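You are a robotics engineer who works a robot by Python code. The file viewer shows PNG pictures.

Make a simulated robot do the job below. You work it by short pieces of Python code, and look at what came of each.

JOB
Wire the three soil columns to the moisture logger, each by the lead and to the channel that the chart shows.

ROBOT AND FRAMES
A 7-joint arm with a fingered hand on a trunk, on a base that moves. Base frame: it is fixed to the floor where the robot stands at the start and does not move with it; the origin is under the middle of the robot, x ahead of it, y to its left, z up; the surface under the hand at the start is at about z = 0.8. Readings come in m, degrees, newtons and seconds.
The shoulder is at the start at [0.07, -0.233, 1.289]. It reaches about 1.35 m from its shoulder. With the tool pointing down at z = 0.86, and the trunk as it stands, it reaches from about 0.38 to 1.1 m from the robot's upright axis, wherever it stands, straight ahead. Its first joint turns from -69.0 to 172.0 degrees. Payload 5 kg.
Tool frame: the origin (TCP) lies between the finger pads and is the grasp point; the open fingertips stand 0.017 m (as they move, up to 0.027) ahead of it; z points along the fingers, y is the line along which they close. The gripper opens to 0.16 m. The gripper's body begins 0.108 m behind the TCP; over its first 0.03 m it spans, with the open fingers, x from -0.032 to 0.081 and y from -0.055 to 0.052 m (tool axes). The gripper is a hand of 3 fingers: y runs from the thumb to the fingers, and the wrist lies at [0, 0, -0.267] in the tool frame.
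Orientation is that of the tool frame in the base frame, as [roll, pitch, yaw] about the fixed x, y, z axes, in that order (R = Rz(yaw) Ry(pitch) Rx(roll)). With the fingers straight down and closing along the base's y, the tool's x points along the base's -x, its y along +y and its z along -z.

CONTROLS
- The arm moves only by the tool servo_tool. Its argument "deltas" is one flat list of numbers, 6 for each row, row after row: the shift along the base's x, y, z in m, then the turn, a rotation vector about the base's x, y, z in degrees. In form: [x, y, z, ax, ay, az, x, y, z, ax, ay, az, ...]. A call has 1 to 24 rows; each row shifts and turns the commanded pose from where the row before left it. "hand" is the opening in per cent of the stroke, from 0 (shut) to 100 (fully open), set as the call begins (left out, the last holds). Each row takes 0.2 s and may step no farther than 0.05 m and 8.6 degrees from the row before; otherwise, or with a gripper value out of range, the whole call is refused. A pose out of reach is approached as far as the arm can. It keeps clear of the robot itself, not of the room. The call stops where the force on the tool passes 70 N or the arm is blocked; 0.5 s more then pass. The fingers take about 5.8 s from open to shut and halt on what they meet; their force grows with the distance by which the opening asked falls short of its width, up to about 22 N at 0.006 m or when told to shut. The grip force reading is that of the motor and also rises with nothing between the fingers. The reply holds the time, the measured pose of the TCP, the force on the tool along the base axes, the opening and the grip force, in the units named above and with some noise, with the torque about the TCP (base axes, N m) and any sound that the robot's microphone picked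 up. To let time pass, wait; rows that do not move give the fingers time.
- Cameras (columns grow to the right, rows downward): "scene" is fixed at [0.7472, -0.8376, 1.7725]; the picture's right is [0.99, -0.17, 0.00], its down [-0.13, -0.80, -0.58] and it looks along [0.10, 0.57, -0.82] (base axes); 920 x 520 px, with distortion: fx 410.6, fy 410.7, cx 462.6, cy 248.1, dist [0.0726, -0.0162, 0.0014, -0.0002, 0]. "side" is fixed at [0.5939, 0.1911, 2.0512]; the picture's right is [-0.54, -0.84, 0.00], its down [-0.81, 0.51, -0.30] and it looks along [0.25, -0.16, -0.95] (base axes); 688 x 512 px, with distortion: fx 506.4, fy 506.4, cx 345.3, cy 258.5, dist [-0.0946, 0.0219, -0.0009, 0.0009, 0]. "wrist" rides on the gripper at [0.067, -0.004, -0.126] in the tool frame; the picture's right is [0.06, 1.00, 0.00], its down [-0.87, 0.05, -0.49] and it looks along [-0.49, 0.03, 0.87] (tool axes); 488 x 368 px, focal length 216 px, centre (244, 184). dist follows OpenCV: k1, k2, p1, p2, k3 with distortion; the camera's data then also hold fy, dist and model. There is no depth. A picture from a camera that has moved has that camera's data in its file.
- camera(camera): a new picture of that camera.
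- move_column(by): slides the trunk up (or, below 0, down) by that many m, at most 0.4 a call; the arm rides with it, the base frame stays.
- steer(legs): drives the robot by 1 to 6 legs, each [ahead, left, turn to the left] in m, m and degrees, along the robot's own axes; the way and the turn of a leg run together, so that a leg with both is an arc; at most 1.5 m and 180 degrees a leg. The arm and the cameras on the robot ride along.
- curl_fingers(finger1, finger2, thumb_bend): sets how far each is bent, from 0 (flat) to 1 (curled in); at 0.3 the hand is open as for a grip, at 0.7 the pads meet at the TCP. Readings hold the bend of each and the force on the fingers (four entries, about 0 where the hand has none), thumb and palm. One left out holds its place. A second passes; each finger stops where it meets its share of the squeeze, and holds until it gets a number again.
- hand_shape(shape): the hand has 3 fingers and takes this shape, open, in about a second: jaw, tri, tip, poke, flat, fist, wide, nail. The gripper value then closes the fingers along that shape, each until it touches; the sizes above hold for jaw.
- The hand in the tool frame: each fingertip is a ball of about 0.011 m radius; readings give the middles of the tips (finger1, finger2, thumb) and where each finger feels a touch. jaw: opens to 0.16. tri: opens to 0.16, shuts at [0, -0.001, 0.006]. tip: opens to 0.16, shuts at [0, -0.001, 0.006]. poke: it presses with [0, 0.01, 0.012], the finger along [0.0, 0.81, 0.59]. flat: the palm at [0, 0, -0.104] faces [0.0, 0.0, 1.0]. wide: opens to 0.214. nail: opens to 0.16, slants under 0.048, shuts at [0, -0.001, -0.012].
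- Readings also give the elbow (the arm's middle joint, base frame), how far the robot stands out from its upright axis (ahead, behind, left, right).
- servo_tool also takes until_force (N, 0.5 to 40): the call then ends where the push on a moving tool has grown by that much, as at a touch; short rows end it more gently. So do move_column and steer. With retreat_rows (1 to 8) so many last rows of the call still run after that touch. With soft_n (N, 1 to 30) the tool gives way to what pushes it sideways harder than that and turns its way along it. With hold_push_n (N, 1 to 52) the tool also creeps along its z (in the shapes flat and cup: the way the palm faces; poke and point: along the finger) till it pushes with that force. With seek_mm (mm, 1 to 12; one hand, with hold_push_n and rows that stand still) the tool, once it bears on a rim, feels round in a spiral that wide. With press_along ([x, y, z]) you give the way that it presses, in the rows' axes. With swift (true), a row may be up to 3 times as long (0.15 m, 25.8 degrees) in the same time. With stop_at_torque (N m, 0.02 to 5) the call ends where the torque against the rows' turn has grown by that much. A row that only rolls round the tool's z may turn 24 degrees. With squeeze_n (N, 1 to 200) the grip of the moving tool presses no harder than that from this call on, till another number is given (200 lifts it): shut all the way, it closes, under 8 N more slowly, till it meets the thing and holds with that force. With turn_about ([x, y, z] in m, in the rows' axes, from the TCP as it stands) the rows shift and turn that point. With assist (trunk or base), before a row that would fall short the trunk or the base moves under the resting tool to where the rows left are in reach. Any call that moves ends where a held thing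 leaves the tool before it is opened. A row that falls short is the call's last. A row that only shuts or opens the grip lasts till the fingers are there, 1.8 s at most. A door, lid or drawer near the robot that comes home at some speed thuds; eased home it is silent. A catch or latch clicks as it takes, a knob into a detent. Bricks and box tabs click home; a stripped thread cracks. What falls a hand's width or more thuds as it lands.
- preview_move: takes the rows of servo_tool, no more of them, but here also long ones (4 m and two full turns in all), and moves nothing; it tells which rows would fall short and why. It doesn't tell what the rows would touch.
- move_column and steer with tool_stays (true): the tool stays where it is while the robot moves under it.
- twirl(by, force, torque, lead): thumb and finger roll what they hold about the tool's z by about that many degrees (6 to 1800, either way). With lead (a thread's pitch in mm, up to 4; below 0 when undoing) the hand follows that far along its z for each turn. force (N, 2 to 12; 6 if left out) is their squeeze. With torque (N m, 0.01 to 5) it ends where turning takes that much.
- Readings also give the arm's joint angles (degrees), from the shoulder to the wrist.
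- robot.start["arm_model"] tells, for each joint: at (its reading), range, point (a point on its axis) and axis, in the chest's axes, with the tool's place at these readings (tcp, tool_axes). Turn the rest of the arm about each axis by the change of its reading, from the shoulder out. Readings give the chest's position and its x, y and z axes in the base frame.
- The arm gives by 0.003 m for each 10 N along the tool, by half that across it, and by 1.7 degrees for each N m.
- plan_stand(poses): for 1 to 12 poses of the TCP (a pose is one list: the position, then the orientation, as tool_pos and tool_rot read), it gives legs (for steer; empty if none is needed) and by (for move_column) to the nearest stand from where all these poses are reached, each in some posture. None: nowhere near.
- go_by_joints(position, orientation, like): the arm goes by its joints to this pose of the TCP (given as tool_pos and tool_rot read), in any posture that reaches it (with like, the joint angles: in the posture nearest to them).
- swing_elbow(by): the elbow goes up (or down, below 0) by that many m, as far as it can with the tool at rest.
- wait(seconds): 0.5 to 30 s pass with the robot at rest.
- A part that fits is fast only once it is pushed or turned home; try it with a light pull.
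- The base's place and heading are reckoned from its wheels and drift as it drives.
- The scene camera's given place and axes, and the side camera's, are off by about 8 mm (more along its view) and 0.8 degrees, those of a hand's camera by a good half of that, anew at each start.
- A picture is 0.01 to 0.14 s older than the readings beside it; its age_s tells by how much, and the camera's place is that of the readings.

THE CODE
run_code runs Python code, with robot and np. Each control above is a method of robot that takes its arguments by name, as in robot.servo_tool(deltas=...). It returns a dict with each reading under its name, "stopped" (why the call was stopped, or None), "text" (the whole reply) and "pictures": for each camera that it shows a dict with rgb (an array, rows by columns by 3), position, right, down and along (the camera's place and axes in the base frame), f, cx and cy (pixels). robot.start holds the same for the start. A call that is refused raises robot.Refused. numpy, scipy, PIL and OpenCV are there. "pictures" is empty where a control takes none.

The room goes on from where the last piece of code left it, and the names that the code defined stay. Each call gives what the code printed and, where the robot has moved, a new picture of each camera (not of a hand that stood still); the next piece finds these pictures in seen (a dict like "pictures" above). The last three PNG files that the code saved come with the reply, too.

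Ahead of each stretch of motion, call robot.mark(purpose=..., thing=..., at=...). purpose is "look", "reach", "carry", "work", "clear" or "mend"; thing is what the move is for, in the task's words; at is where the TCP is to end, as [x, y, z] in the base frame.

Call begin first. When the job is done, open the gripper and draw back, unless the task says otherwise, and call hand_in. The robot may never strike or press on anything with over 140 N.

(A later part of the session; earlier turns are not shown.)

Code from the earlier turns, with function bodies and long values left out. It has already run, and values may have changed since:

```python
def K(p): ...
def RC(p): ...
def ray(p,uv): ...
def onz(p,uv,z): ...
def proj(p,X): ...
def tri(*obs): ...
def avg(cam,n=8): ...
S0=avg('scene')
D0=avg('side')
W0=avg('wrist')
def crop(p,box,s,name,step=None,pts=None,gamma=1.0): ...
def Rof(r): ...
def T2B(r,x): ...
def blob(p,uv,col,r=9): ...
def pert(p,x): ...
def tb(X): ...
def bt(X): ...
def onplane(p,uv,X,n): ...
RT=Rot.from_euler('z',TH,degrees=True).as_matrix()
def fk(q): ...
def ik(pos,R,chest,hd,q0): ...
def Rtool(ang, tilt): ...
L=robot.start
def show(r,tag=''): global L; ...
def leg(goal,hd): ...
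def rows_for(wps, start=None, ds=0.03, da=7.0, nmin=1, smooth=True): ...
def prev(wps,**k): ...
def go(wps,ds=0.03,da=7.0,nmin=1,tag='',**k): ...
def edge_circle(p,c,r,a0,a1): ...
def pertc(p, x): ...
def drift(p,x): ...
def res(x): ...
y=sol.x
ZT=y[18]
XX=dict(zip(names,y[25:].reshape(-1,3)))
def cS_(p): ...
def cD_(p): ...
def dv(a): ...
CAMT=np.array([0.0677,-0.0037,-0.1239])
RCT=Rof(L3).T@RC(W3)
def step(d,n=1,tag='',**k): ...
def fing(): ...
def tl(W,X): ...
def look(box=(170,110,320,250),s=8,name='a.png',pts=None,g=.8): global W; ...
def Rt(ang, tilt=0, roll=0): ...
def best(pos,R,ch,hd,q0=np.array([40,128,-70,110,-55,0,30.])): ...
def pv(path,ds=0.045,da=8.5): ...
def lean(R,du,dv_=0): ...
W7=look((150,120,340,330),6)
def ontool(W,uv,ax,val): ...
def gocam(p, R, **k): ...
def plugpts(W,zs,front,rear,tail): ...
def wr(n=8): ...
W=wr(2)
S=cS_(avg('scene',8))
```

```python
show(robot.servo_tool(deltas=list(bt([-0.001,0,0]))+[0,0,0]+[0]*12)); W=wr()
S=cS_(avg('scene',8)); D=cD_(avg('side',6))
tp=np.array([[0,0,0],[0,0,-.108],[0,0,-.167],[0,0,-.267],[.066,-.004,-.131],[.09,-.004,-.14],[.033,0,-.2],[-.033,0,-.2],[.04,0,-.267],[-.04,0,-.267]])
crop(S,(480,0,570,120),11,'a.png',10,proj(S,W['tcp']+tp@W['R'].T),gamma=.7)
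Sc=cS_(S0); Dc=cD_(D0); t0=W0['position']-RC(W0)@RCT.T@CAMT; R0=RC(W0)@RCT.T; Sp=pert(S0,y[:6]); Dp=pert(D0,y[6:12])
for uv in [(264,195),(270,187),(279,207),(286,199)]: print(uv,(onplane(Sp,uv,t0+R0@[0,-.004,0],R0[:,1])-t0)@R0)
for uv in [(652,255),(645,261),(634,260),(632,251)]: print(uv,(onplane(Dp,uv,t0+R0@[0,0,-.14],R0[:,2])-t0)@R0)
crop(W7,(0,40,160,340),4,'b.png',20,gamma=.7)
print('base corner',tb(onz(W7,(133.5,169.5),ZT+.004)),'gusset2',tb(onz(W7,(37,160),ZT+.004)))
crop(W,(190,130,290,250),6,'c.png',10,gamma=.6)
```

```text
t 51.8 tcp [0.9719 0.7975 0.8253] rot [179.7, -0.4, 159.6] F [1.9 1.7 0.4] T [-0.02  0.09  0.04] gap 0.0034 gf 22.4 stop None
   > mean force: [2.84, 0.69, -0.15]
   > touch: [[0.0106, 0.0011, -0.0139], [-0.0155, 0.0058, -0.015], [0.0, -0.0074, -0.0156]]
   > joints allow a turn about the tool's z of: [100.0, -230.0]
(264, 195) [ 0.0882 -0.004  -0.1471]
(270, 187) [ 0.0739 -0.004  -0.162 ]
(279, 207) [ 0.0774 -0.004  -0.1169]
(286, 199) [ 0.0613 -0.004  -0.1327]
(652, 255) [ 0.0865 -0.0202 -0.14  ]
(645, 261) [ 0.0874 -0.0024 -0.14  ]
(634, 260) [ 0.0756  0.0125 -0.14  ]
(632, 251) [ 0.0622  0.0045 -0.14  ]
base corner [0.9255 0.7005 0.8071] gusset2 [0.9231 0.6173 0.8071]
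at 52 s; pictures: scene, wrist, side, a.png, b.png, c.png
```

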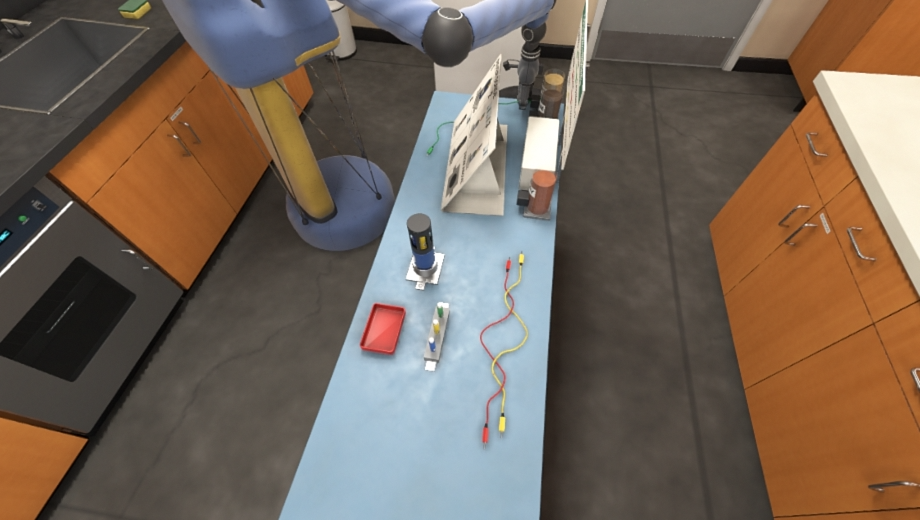

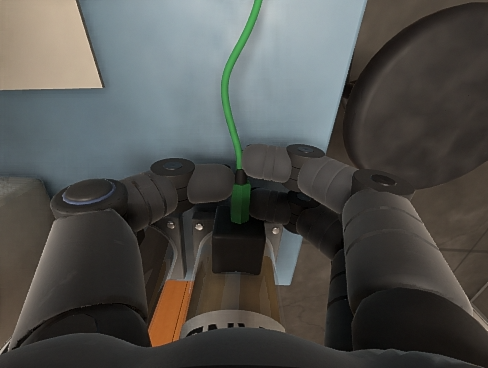

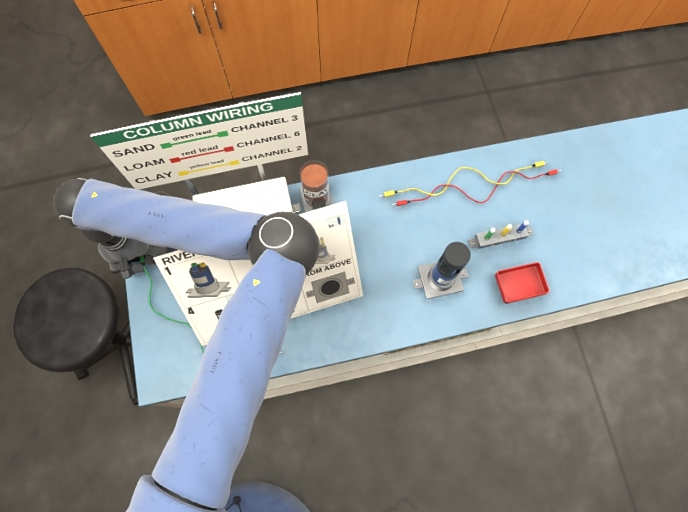

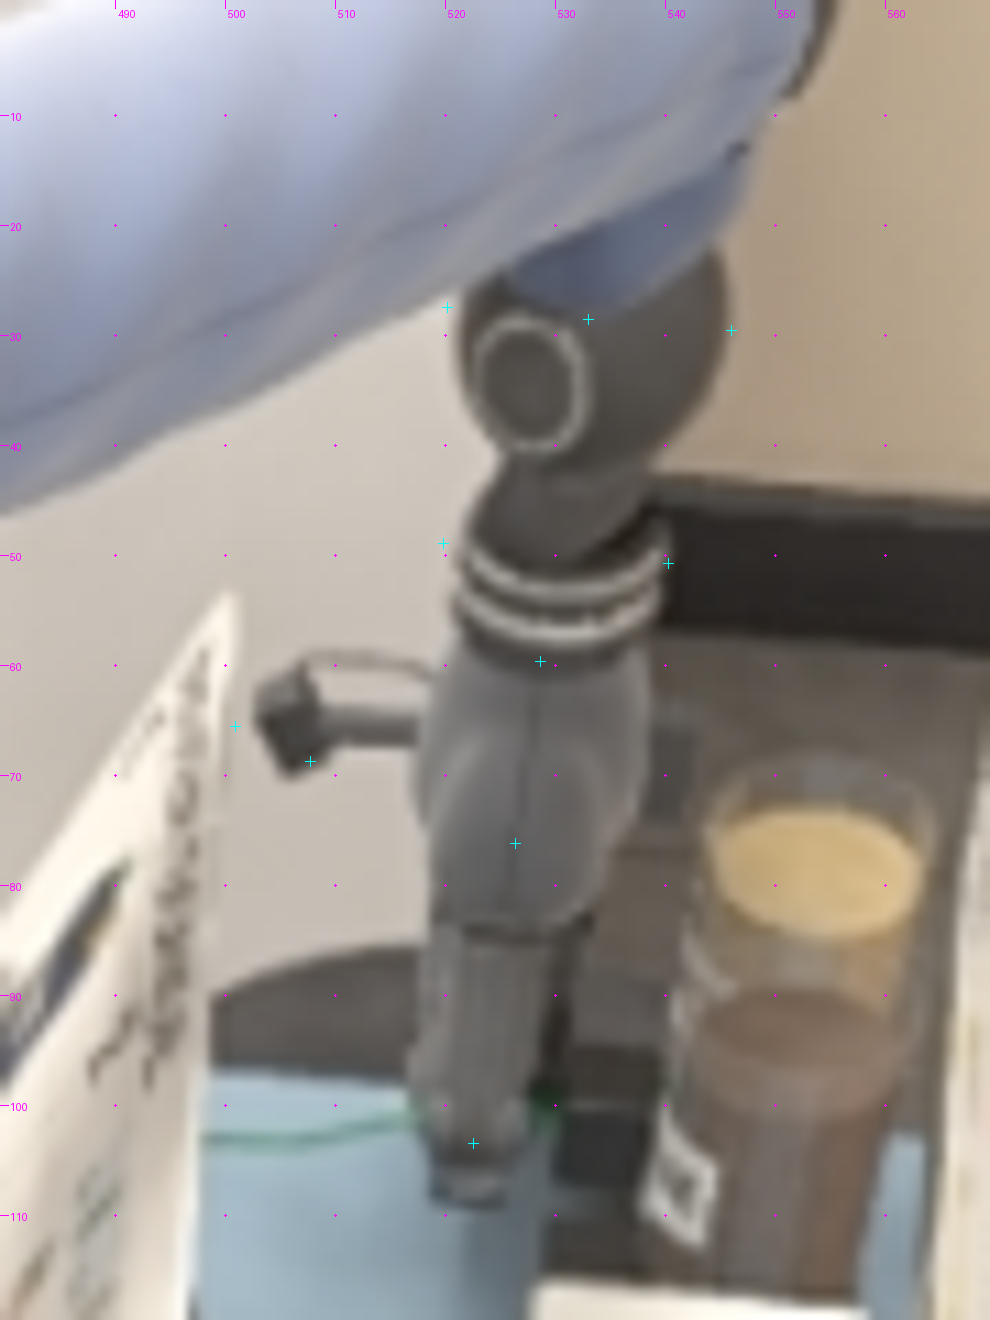

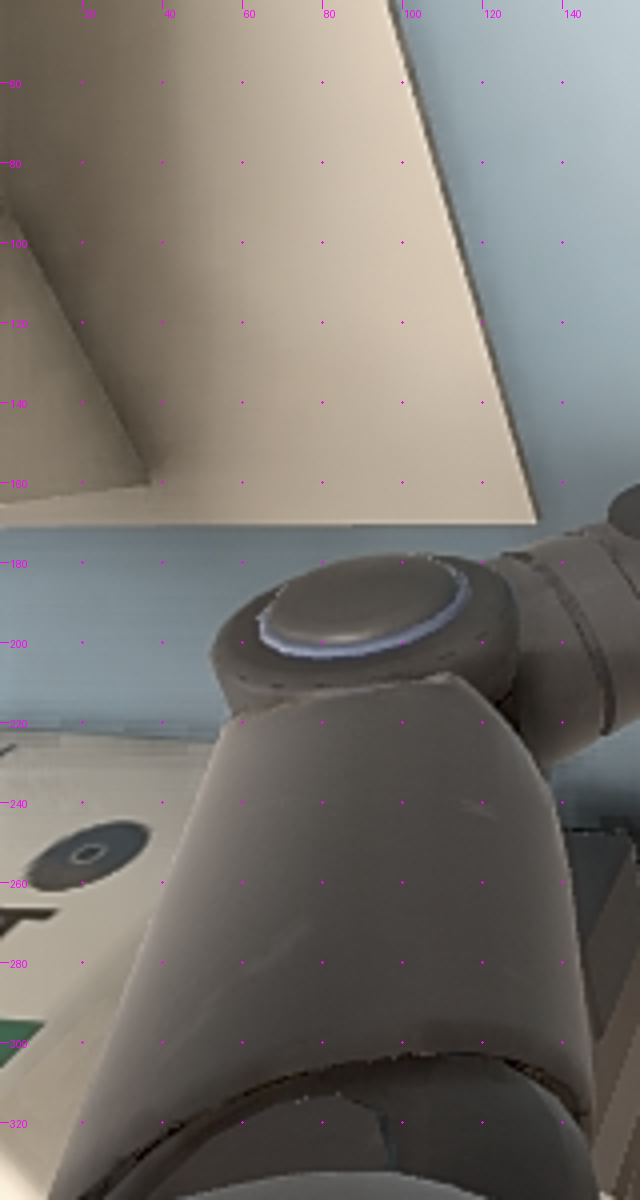

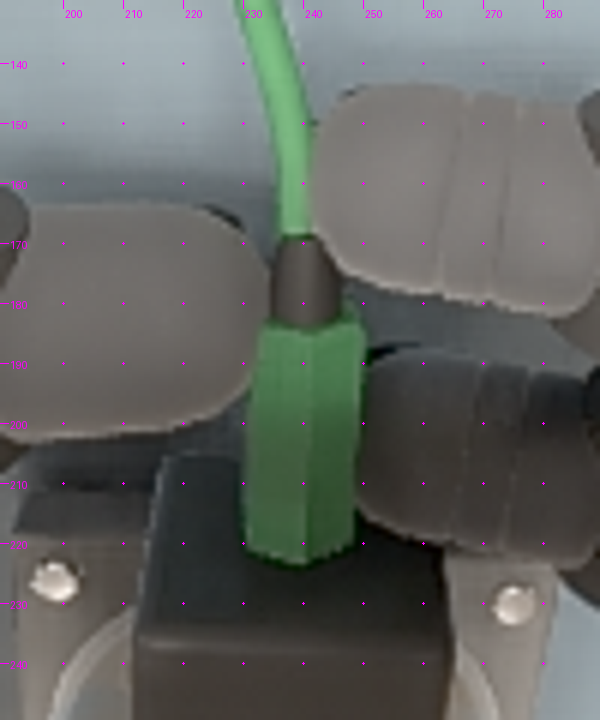

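```python
from scipy.spatial import cKDTree
Q={k:tb(v) for k,v in XX.items()}
def quad(a,b,c,s=0.004):
    a,b,c=map(np.array,(a,b,c)); n=int(np.linalg.norm(b-a)/s)+2; m=int(np.linalg.norm(c-a)/s)+2
    i,j=np.meshgrid(np.linspace(0,1,n),np.linspace(0,1,m)); return a+np.outer(i.ravel(),b-a)+np.outer(j.ravel(),c-a),(i+j).ravel()
OB={}
pn=quad(Q['sign bot R'],Q['sign bot L']+[0,.003,0],Q['sign top R'])[0]; OB['sign']=np.r_[pn,pn+[.005,0,-.002]]
for n,(a,b,c) in {'g1':((.948,.361,.805),(.80,.349,.805),(.885,.356,1.01)),'g2':((.925,.615,.805),(.777,.603,.805),(.862,.61,1.01))}.items():
    p,s=quad(a,b,c); p=p[s<=1]; OB[n]=np.r_[p+[0,.003,0],p-[0,.003,0]]
OB['chart']=quad((1.105,.326,.97),(1.105,.71,.97),(1.105,.326,1.213))[0]
def box(lo,hi):
    (a,b,c),(d,e,f)=lo,hi; return np.r_[quad((a,b,c),(a,e,c),(a,b,f))[0],quad((a,b,f),(a,e,f),(d,b,f))[0],quad((a,b,c),(d,b,c),(a,b,f))[0],quad((a,e,c),(d,e,c),(a,e,f))[0]]
def cyl(c,r,z1):
    t,z=np.meshgrid(np.linspace(0,6.283,60),np.linspace(.8,z1,50)); return np.c_[c[0]+r*np.cos(t.ravel()),c[1]+r*np.sin(t.ravel()),z.ravel()]
OB['logger']=box((1.0,.395,.8),(1.1,.635,.9))
for n in('sand','loam','clay'):
    c=Q[n+' top']; OB[n]=np.r_[cyl(c,.034,.957),box((1.0,c[1]-.017,.828),(1.035,c[1]+.017,.861))]
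OB['sonde']=cyl(Q['sonde top'],.035,1.005)
OB['base']=quad((.775,.26,.808),(.965,.277,.808),(.737,.68,.808),.006)[0]
TR={k:cKDTree(v) for k,v in OB.items()}
def spheres(g=0.02):
    S=[]
    def ch(pts,n):
        for a,b in zip(pts[:-1],pts[1:]):
            for t in np.linspace(0,1,5): S.append((*(np.array(a)*(1-t)+np.array(b)*t),n))
    for x_ in(.015,-.015): ch([(x_,.0105+g/2,-.012,.0105),(x_,.036+g/2,-.017,.011),(x_,.06+g/3,-.055,.012),(x_,.04,-.11,.014)],0)
    ch([(0,-.0116-g/2,-.0125,.0116),(0,-.037-g/2,-.015,.013),(0,-.065-g/3,-.055,.016),(0,-.04,-.11,.016)],1)
    ch([(0,-.023,-.135,.034),(0,.021,-.135,.034)],2); S.append((-.04,0,-.14,.018,2))
    ch([(0,0,-.17,.033),(0,0,-.22,.033)],3); ch([(0,0,-.267,.042),(0,0,-.33,.042)],3)
    for y_ in(-.011,.003): S.append((.074,y_,-.145,.014,4)); S.append((.07,y_,-.129,.012,4))
    return np.array(S)
PN=['finger','thumb','palm','wrist','cam']
def clear(p,R,g=0.02):
    S=spheres(g); C=np.array(p)+S[:,:3]@(RT.T@R).T; o={}
    for k,t in TR.items():
        d=t.query(C)[0]-S[:,3]; i=d.argmin(); o[k]=(round(d[i]*1000),PN[int(S[i,4])])
    d=C[:,2]-S[:,3]-ZT; o['table']=(round(d.min()*1000),PN[int(S[d.argmin(),4])]); return o
def near(o,m=30): return {k:v for k,v in o.items() if v[0]<m}
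def cpath(path,start=None,g=0.02):
    _,P,R=rows_for(path,start=start,ds=.01,da=3); o={}
    for p,r in zip(P,R.as_matrix()):
        for k,v in clear(tb(p),r,g).items():
            if k not in o or v[0]<o[k][0]: o[k]=(*v,tb(p).round(3).tolist())
    for k,v in near(o,35).items(): print('  ',k,v)
CH={i:0.515+(3.5-i)*0.0368 for i in range(1,7)}
for n,v,rl in [('loam',.705,0),('ch2',CH[2],0),('ch3',CH[3],-25),('ch3',CH[3],-33),('ch6',CH[6],0),('ch6',CH[6],15),('ch6',CH[6],30),('clay',.321,0),('clay',.321,-20),('clay',.321,-30)]:
    for tl_ in(0,5): print(n,rl,tl_,near(clear((.956,v,.839+tl_*.0007),Rt(0,tl_,rl),.008)))
path=[((.965,.795,.875),Rt(0,2)),((.975,.78,.94),Rt(10,4)),((1.005,.72,.995),Rt(45,0)),((1.015,.58,1.0),Rt(90,0)),((1.015,.28,1.0),Rt(90,0)),((1.005,.16,.93),Rt(90,0)),((1.002,.095,.85),Rt(90,0))]
cpath(path); pv(path)
```

```text
loam 0 0 {'sign': (17, 'cam'), 'logger': (28, 'thumb'), 'sand': (27, 'finger'), 'loam': (19, 'finger')}
loam 0 5 {'sign': (24, 'cam'), 'logger': (23, 'thumb'), 'sand': (25, 'finger'), 'loam': (16, 'palm')}
ch2 0 0 {'sign': (7, 'cam'), 'g2': (19, 'finger'), 'logger': (17, 'finger')}
ch2 0 5 {'sign': (13, 'cam'), 'g2': (22, 'finger'), 'logger': (12, 'finger')}
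ch3 -25 0 {'sign': (0, 'wrist'), 'logger': (18, 'finger'), 'base': (16, 'thumb'), 'table': (19, 'thumb')}
ch3 -25 5 {'sign': (13, 'cam'), 'logger': (14, 'finger'), 'base': (20, 'thumb'), 'table': (23, 'thumb')}
ch3 -33 0 {'sign': (-7, 'wrist'), 'logger': (18, 'finger'), 'base': (11, 'thumb'), 'table': (13, 'thumb')}
ch3 -33 5 {'sign': (17, 'wrist'), 'logger': (14, 'finger'), 'base': (14, 'thumb'), 'table': (17, 'thumb')}
ch6 0 0 {'sign': (-4, 'cam'), 'g1': (14, 'thumb'), 'logger': (17, 'finger')}
ch6 0 5 {'sign': (2, 'cam'), 'g1': (17, 'thumb'), 'logger': (12, 'finger')}
ch6 15 0 {'sign': (0, 'cam'), 'g1': (22, 'thumb'), 'logger': (17, 'finger'), 'base': (26, 'finger')}
ch6 15 5 {'sign': (6, 'cam'), 'g1': (24, 'thumb'), 'logger': (10, 'finger')}
ch6 30 0 {'sign': (8, 'cam'), 'logger': (16, 'finger'), 'base': (15, 'finger'), 'table': (20, 'finger')}
ch6 30 5 {'sign': (15, 'cam'), 'logger': (7, 'finger'), 'base': (19, 'finger'), 'table': (22, 'finger')}
clay 0 0 {'sign': (-12, 'cam'), 'g1': (-2, 'finger'), 'logger': (19, 'finger'), 'clay': (19, 'finger')}
clay 0 5 {'sign': (-6, 'cam'), 'g1': (0, 'finger'), 'logger': (15, 'finger'), 'clay': (16, 'palm')}
clay -20 0 {'sign': (-11, 'cam'), 'g1': (2, 'finger'), 'clay': (18, 'finger'), 'base': (18, 'thumb'), 'table': (23, 'thumb')}
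clay -20 5 {'sign': (-4, 'cam'), 'g1': (4, 'finger'), 'clay': (17, 'finger'), 'base': (22, 'thumb'), 'table': (26, 'thumb')}
clay -30 0 {'sign': (9, 'cam'), 'g1': (5, 'finger'), 'clay': (18, 'finger'), 'base': (11, 'thumb'), 'table': (15, 'thumb')}
clay -30 5 {'sign': (15, 'cam'), 'g1': (8, 'finger'), 'clay': (17, 'finger'), 'base': (14, 'thumb'), 'table': (19, 'thumb')}
   sign (8, 'finger', [1.015, 0.292, 1.0])
   chart (2, 'thumb', [1.015, 0.571, 1.0])
   sand (4, 'palm', [0.972, 0.798, 0.825])
   loam (16, 'thumb', [0.972, 0.798, 0.825])
   table (23, 'thumb', [0.972, 0.798, 0.825])
would fall short: row 2, 3, 4, 5, 6, 7 (row 2: joint 3, 5 at its end (1 is at the shoulder); short by 0.033 m and 5.0 degrees; another posture of the arm reaches the last pose; with assist the robot looks for a place from which the rows are in reach)
at 52 s; pictures: scene, wrist, side
```

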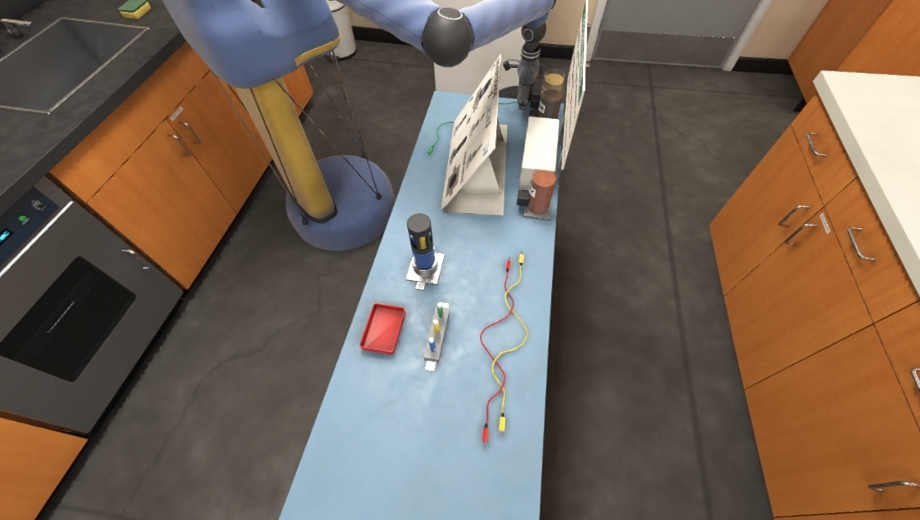

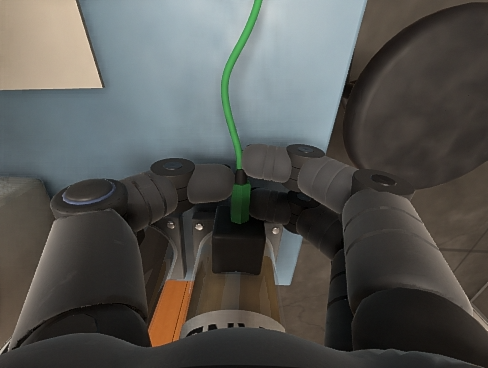

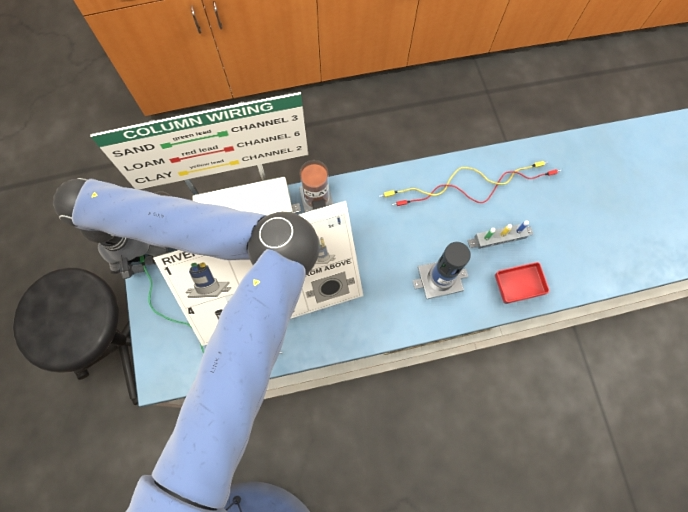

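```python
robot.mark(purpose='clear',thing='green plug in the sand column',at=bt([0.968,0.797,0.99]).tolist())
show(robot.servo_tool(deltas=[0]*18+list(bt([-0.003,0,0.006]))+[0,0,0]+list(bt([-0.001,0,0.012]))+[0,0,0],hand=14))
show(robot.move_column(by=0.15)); fing(); print(tb(L['elbow']))
W18=look((60,120,340,330),4)
path=[((.995,.70,.995),Rt(0,0)),((1.005,.55,.995),Rt(0,0)),((1.01,.26,.995),Rt(10,0)),((1.005,.14,.95),Rt(55,0)),((1.002,.095,.85),Rt(90,0))]
cpath(path); pv(path)
```

```text
t 53.9 tcp [0.9669 0.7969 0.8447] rot [179.7, -0.2, 159.7] F [ 0.   0.2 -0.5] T [ 0.03 -0.02  0.01] gap 0.0224 gf 0.0 stop None
   > joints allow a turn about the tool's z of: [100.0, -230.0]
 t 56.3 tcp [0.9684 0.7954 0.9929] rot [179.7, -0.3, 159.7] F [ 0.3  0.9 -0.1] T [-0.02 -0.01  0.04] gap 0.0224 gf 0.1 stop None
tips [[0.0147, 0.0217, -0.012], [-0.0143, 0.0219, -0.0112], [-0.0002, -0.0222, -0.0131]] ff [0.0, 0.1, 0.0, 0.0, 0.0, 0.1] j [55.9, 86.1, -63.2, 103.8, -83.3, -3.9, 67.3]
[0.7712 0.4209 1.4127]
camtcp [0.968  0.7947 0.9968]
   sign (31, 'finger', [1.009, 0.226, 0.982])
every row is in reach
at 56 s; pictures: scene, wrist, side, a.png
```

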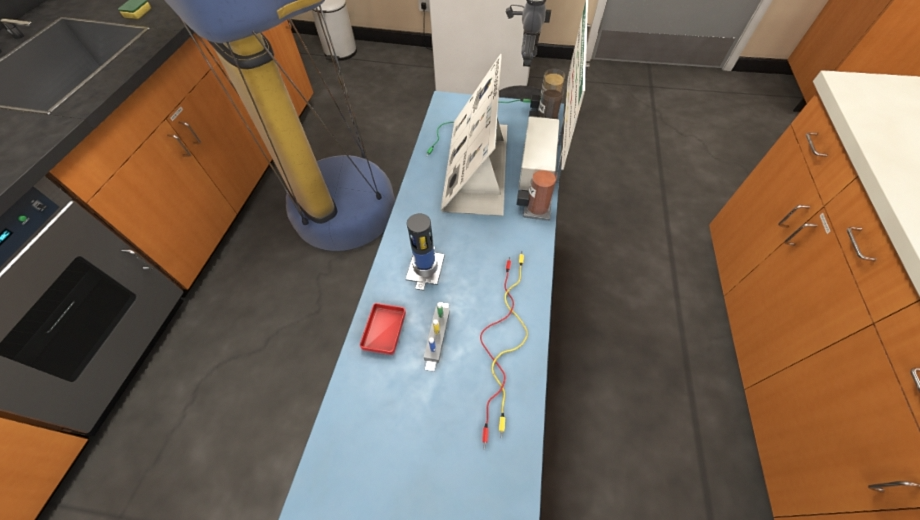

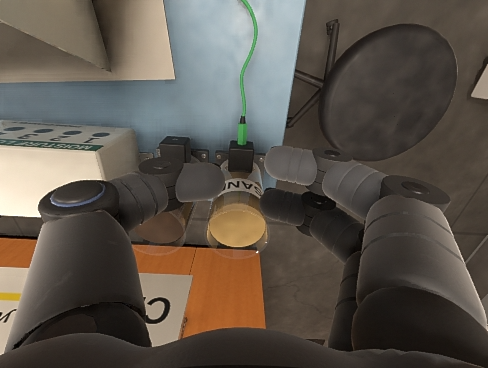

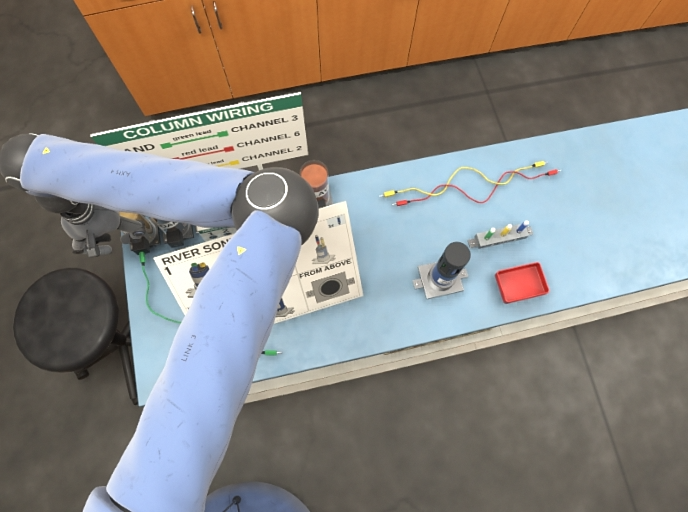

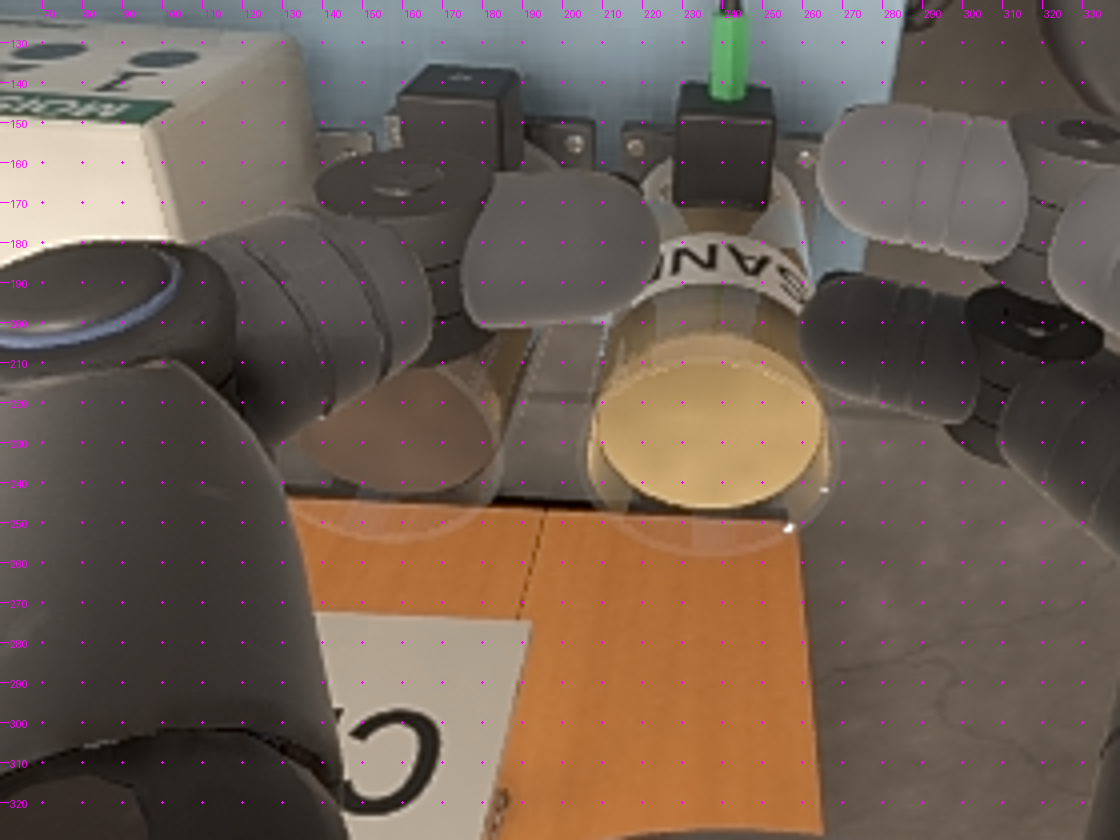

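```python
robot.mark(purpose='reach',thing='red lead, first plug',at=bt([1.002,0.092,0.80]).tolist())
go([((.995,.70,.995),Rt(0,0)),((1.005,.55,.995),Rt(0,0)),((1.007,.44,.995),Rt(3,0))],ds=.04)
W19=look((0,0,488,250),3,'b.png'); fing()
if not L['stopped']:
    go([((1.01,.26,.995),Rt(10,0)),((1.005,.14,.95),Rt(55,0)),((1.002,.093,.84),Rt(90,0))],ds=.04,da=8); fing(); print(tb(L['elbow']))
    W20=look((130,80,350,250),6)
```

```text
t 58.9 tcp [1.0062 0.4414 0.9965] rot [-179.9, 0.1, 162.8] F [-0.4  0.5 -1.1] T [ 0.01 -0.03  0.02] gap 0.0224 gf 0.1 stop None
   > joints allow a turn about the tool's z of: [140.0, -260.0]
camtcp [1.0064 0.4393 0.998 ]
tips [[0.0147, 0.0217, -0.012], [-0.0143, 0.0219, -0.0112], [-0.0002, -0.0222, -0.0131]] ff [0.0, 0.0, 0.0, 0.0, 0.0, 0.0] j [47.6, 110.0, -76.9, 93.2, -61.7, 11.2, 35.1]
 t 62.7 tcp [1.0016 0.0903 0.8393] rot [179.8, 0.3, -110.1] F [ 0.7 -0.4  0. ] T [0.04 0.01 0.  ] gap 0.0224 gf 0.1 stop None
   > joints allow a turn about the tool's z of: [290.0, -140.0]
tips [[0.0147, 0.0217, -0.012], [-0.0143, 0.0219, -0.0112], [-0.0002, -0.0222, -0.0131]] ff [0.0, 0.1, 0.0, 0.0, 0.0, 0.0] j [33.8, 98.6, -116.5, 54.9, -10.2, 41.7, -50.5]
[0.7022 0.3312 1.4697]
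camtcp [1.0026 0.0915 0.8418]
at 63 s; pictures: scene, wrist, side, b.png, a.png
```

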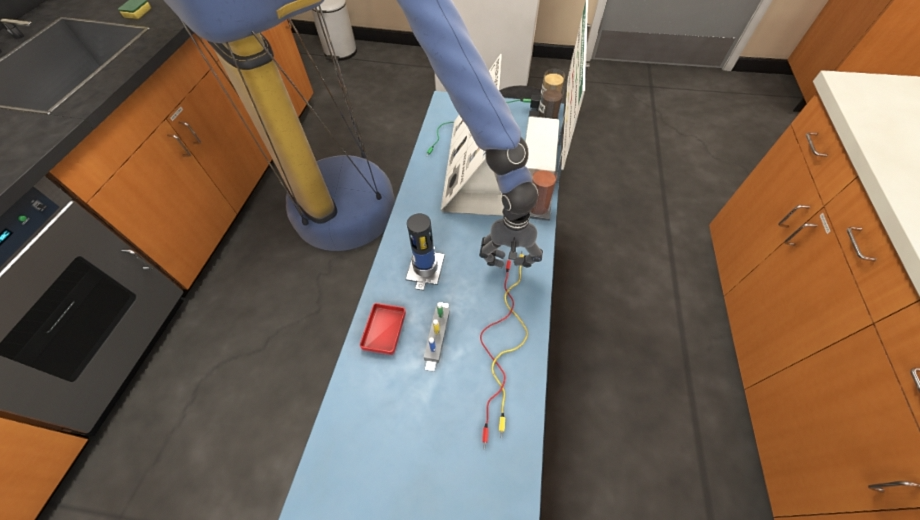

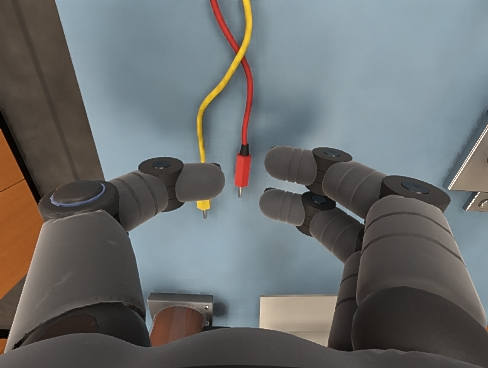

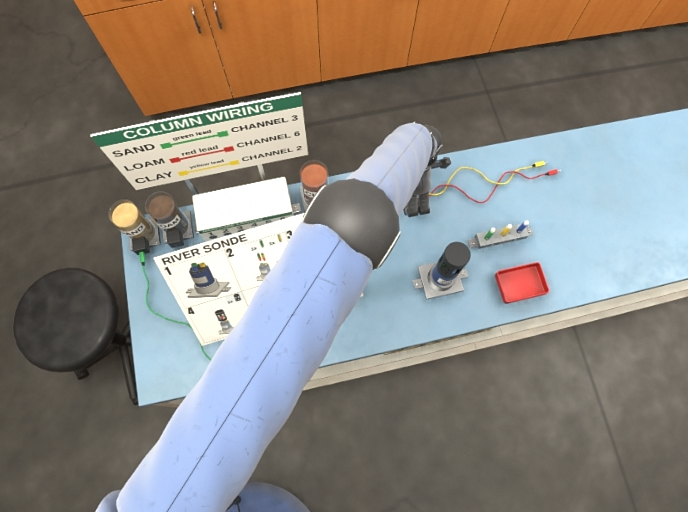

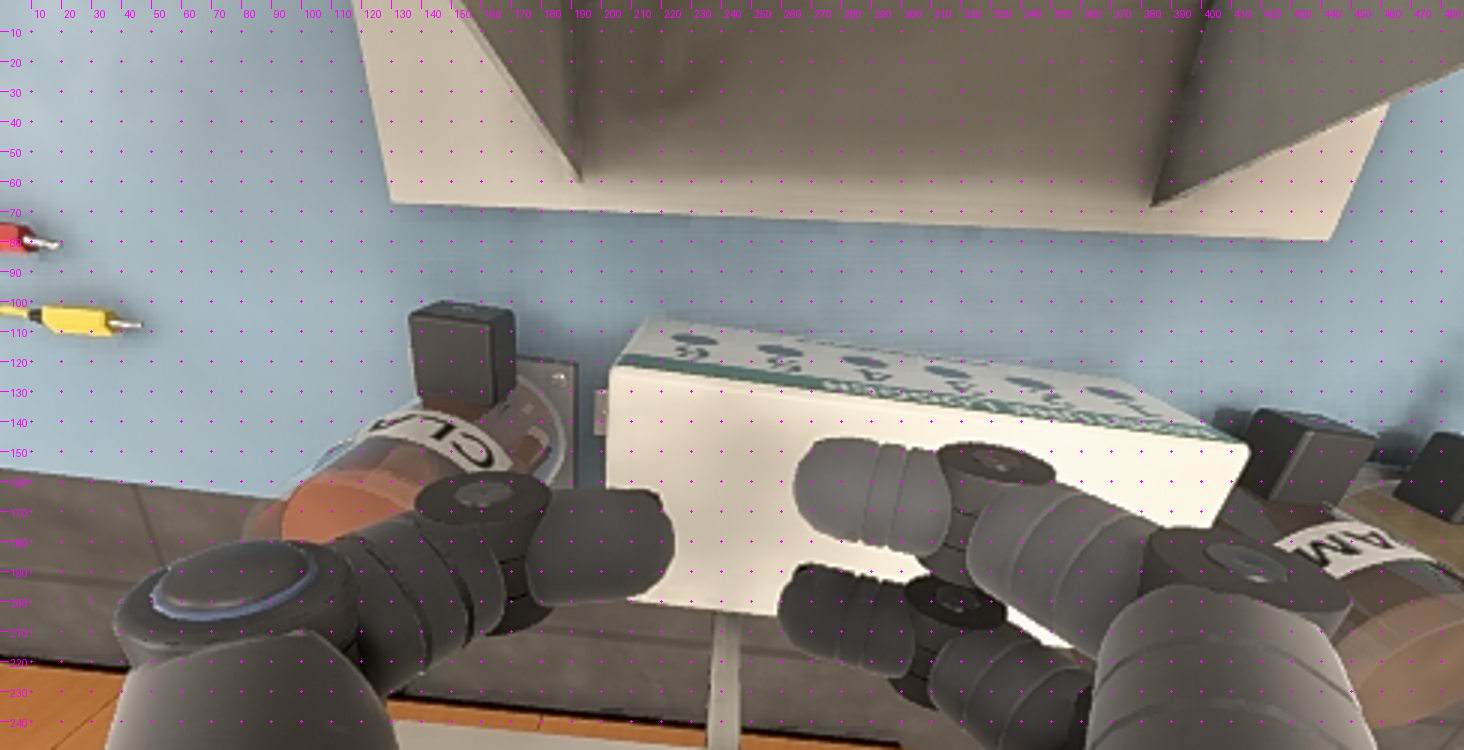

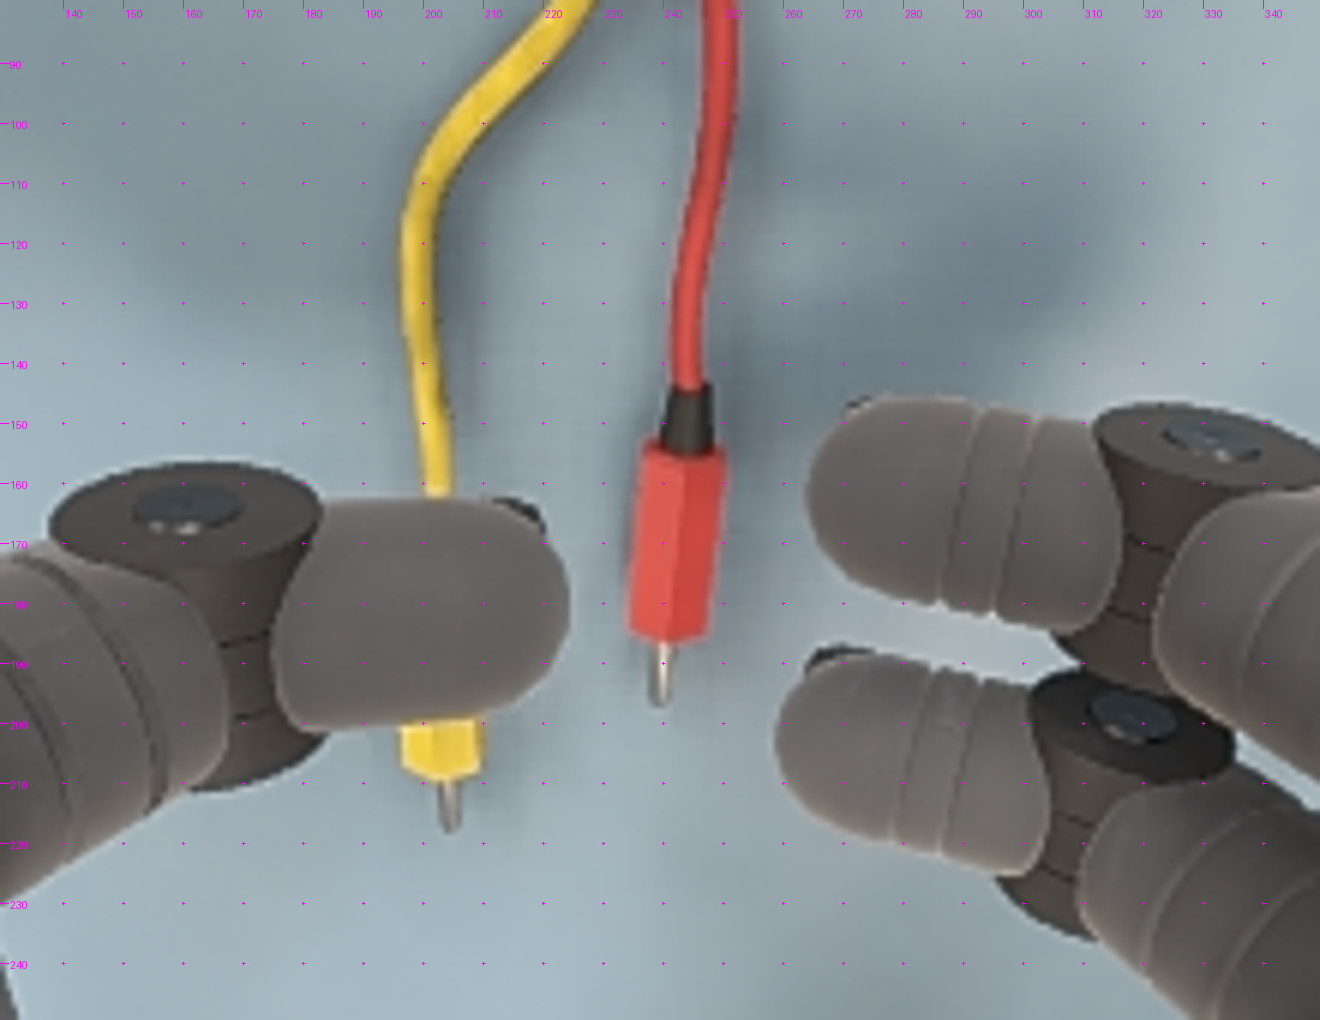

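```python
for i,uv in zip((6,5,4,3,2,1),[(231,112.7),(259.3,116.3),(287.5,120),(315.3,123.5),(342.3,127),(369,130.3)]): print(i,tb(onz(W19,uv,.844)))
print('clay',tb(onz(W19,(154.5,101.7),.844)),'loam',tb(onz(W18,(174.7,138.7),.844)),'g1',tb(onz(W19,(193,60),.807)),'g2',tb(onz(W19,(384,68.5),.807)),'base',tb(onz(W19,(130,66.5),.807)),tb(onz(W19,(442,79.5),.807)))
sn=bt([-.088,.996,0]); print('g1 edge',tb(onplane(W19,(150,0),onz(W19,(193,60),.807),sn)),'g2 edge',tb(onplane(W19,(487,22.5),onz(W19,(384,68.5),.807),sn)))
def lying(W,tip,front,rear,tail,zt=None):
    zt=ZT if zt is None else zt
    a,b,c,d=[tb(onz(W,uv,zt+h)) for uv,h in((tip,.006),(front,.0125),(rear,.0125),(tail,.006))]
    ax=(a-d)/np.linalg.norm(a-d); s=np.mean([(a-d)@ax-.0152,(b-d)@ax,(c-d)@ax+.027,.0355]); f=d+ax*s
    ang=np.degrees(np.arctan2(ax[1],ax[0])); print('len',np.linalg.norm(a-d).round(4),np.linalg.norm(b-c).round(4),'front',f,'ang',ang); return f,ang
f,ang=lying(W20,(239.2,197.2),(240.2,186.6),(243.3,156),(244.5,143))
def grasp_xy(f,ang,back=0.0245): return f-dv(ang)*back+dv(ang+90)*0.002
g=grasp_xy(f,ang); W=W20
gocam([g[0],g[1],ZT+0.009],Rt(ang),ds=.015)
step([0,0,-0.014],7,until_force=3); fing(); W21=look()
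```

```text
6 [0.9989 0.4211 0.844 ]
5 [0.9989 0.4578 0.844 ]
4 [0.9991 0.4948 0.844 ]
3 [0.999  0.5318 0.844 ]
2 [0.9991 0.5683 0.844 ]
1 [0.999  0.6049 0.844 ]
clay [0.9974 0.3249 0.844 ] loam [0.998  0.7038 0.844 ] g1 [0.9467 0.3647 0.807 ] g2 [0.926  0.6138 0.807 ] base [0.9642 0.2825 0.807 ] [0.929  0.6963 0.807 ]
g1 edge [0.9113 0.3616 0.9348] g2 edge [0.8926 0.6108 0.9253]
len 0.051 0.0278 front [1.0032 0.1167 0.8091] ang 88.80778148270308
 t 64.2 tcp [0.9994 0.0922 0.8106] rot [-179.9, 0.0, -111.4] F [-0.2  0.2  1.1] T [ 0.02 -0.02  0.02] gap 0.0224 gf 0.1 stop None
   > joints allow a turn about the tool's z of: [230.0, -140.0]
 t 66.3 tcp [0.9997 0.0923 0.7991] rot [-179.9, 0.0, -111.4] F [-0.3 -0.3  1.1] T [ 0.01 -0.06  0.  ] gap 0.0224 gf 0.1 stop stopped in row 7: the force on the tool changed by as much as was asked; the commanded pose now lies on the row's line, as far along as the tool got
   > joints allow a turn about the tool's z of: [220.0, -140.0]
   > stopped in row 7: the force on the tool changed by as much as was asked; the commanded pose now lies on the row's line, as far along as the tool got
tips [[0.0147, 0.0217, -0.012], [-0.0148, 0.0209, -0.0112], [-0.0002, -0.0222, -0.0131]] ff [0.0, 0.0, 0.0, 0.0, 0.0, 0.0] j [36.2, 94.7, -124.8, 52.3, -1.7, 40.9, -42.3]
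camtcp [1.0006 0.0932 0.8023]
at 66 s; pictures: scene, wrist, side, a.png
```

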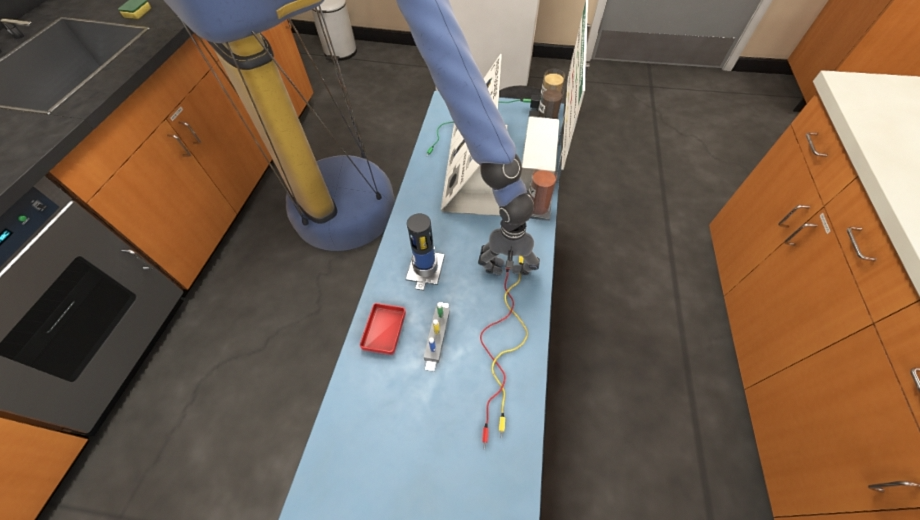

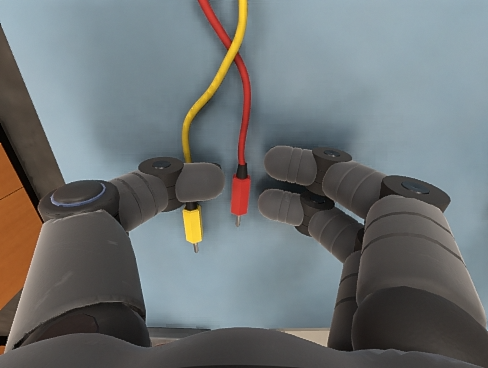

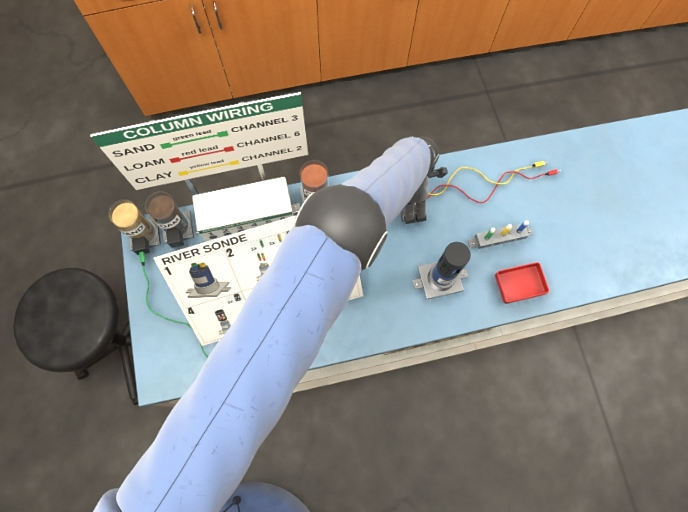

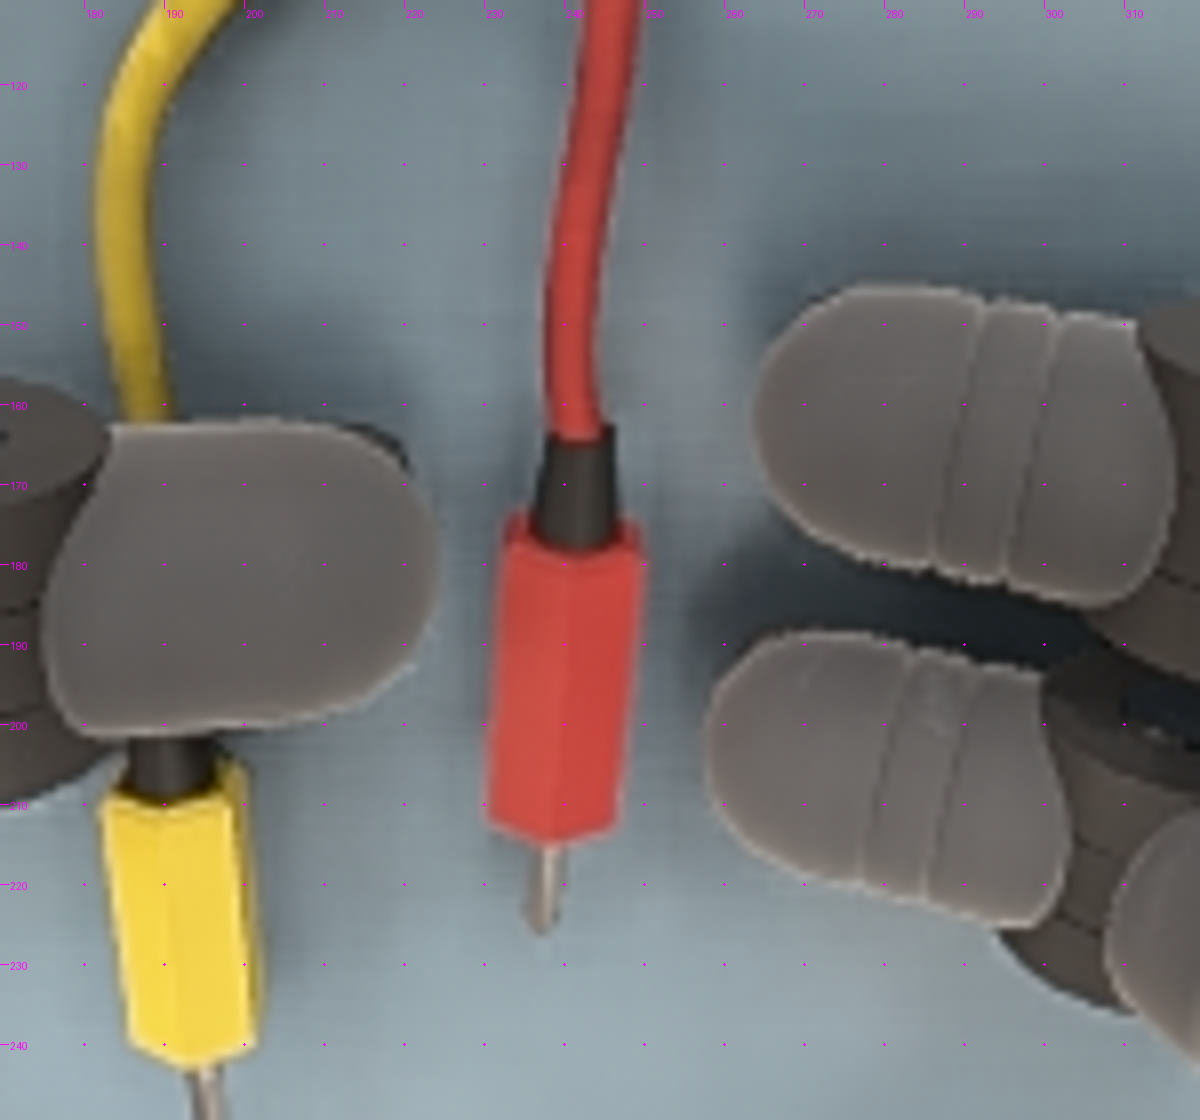

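```python
step([0,0,0],5,hand=0,squeeze_n=8,hold_push_n=2.5); fing(); W22=look(name='b.png',s=5)
robot.mark(purpose='carry',thing='red lead plug to the loam column',at=bt([0.974,0.707,0.837]).tolist())
step([0,0,0.032],4); fing(); W23=look()
```

```text
t 69.0 tcp [0.9995 0.0918 0.799 ] rot [-179.8, 0.0, -111.2] F [1.  1.2 3.5] T [ 0.01 -0.07  0.05] gap 0.0019 gf 5.0 stop None
   > mean force: [0.32, 0.26, 2.74]
   > touch: [[0.0084, 0.0024, -0.0078], [-0.0143, 0.0028, -0.0072], [-0.0017, -0.0069, -0.0078]]
   > joints allow a turn about the tool's z of: [220.0, -140.0]
tips [[0.0157, 0.0085, -0.0123], [-0.0151, 0.0112, -0.0121], [0.0, -0.0154, -0.0125]] ff [1.3, 2.8, 0.1, 0.0, 5.7, 0.0] j [36.1, 94.6, -125.2, 52.1, -1.1, 41.1, -42.0]
camtcp [1.0005 0.0928 0.8021]
 t 70.3 tcp [1.0006 0.0919 0.8307] rot [-179.8, 0.1, -111.4] F [-0.8  0.7 -0.1] T [-0.04 -0.   -0.03] gap 0.0005 gf 7.8 stop None
   > touch: [[0.0095, 0.0011, -0.0046], [-0.0125, 0.0018, -0.0053], [-0.003, -0.0057, -0.0068]]
   > joints allow a turn about the tool's z of: [290.0, -140.0]
tips [[0.0157, 0.0085, -0.0123], [-0.0153, 0.0099, -0.0118], [-0.0003, -0.0145, -0.0128]] ff [2.2, 3.8, 0.0, 0.0, 6.8, 0.0] j [33.8, 98.1, -117.4, 55.3, -8.5, 40.6, -47.9]
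camtcp [0.9997 0.0928 0.8335]
at 70 s; pictures: scene, wrist, side, b.png, a.png
```

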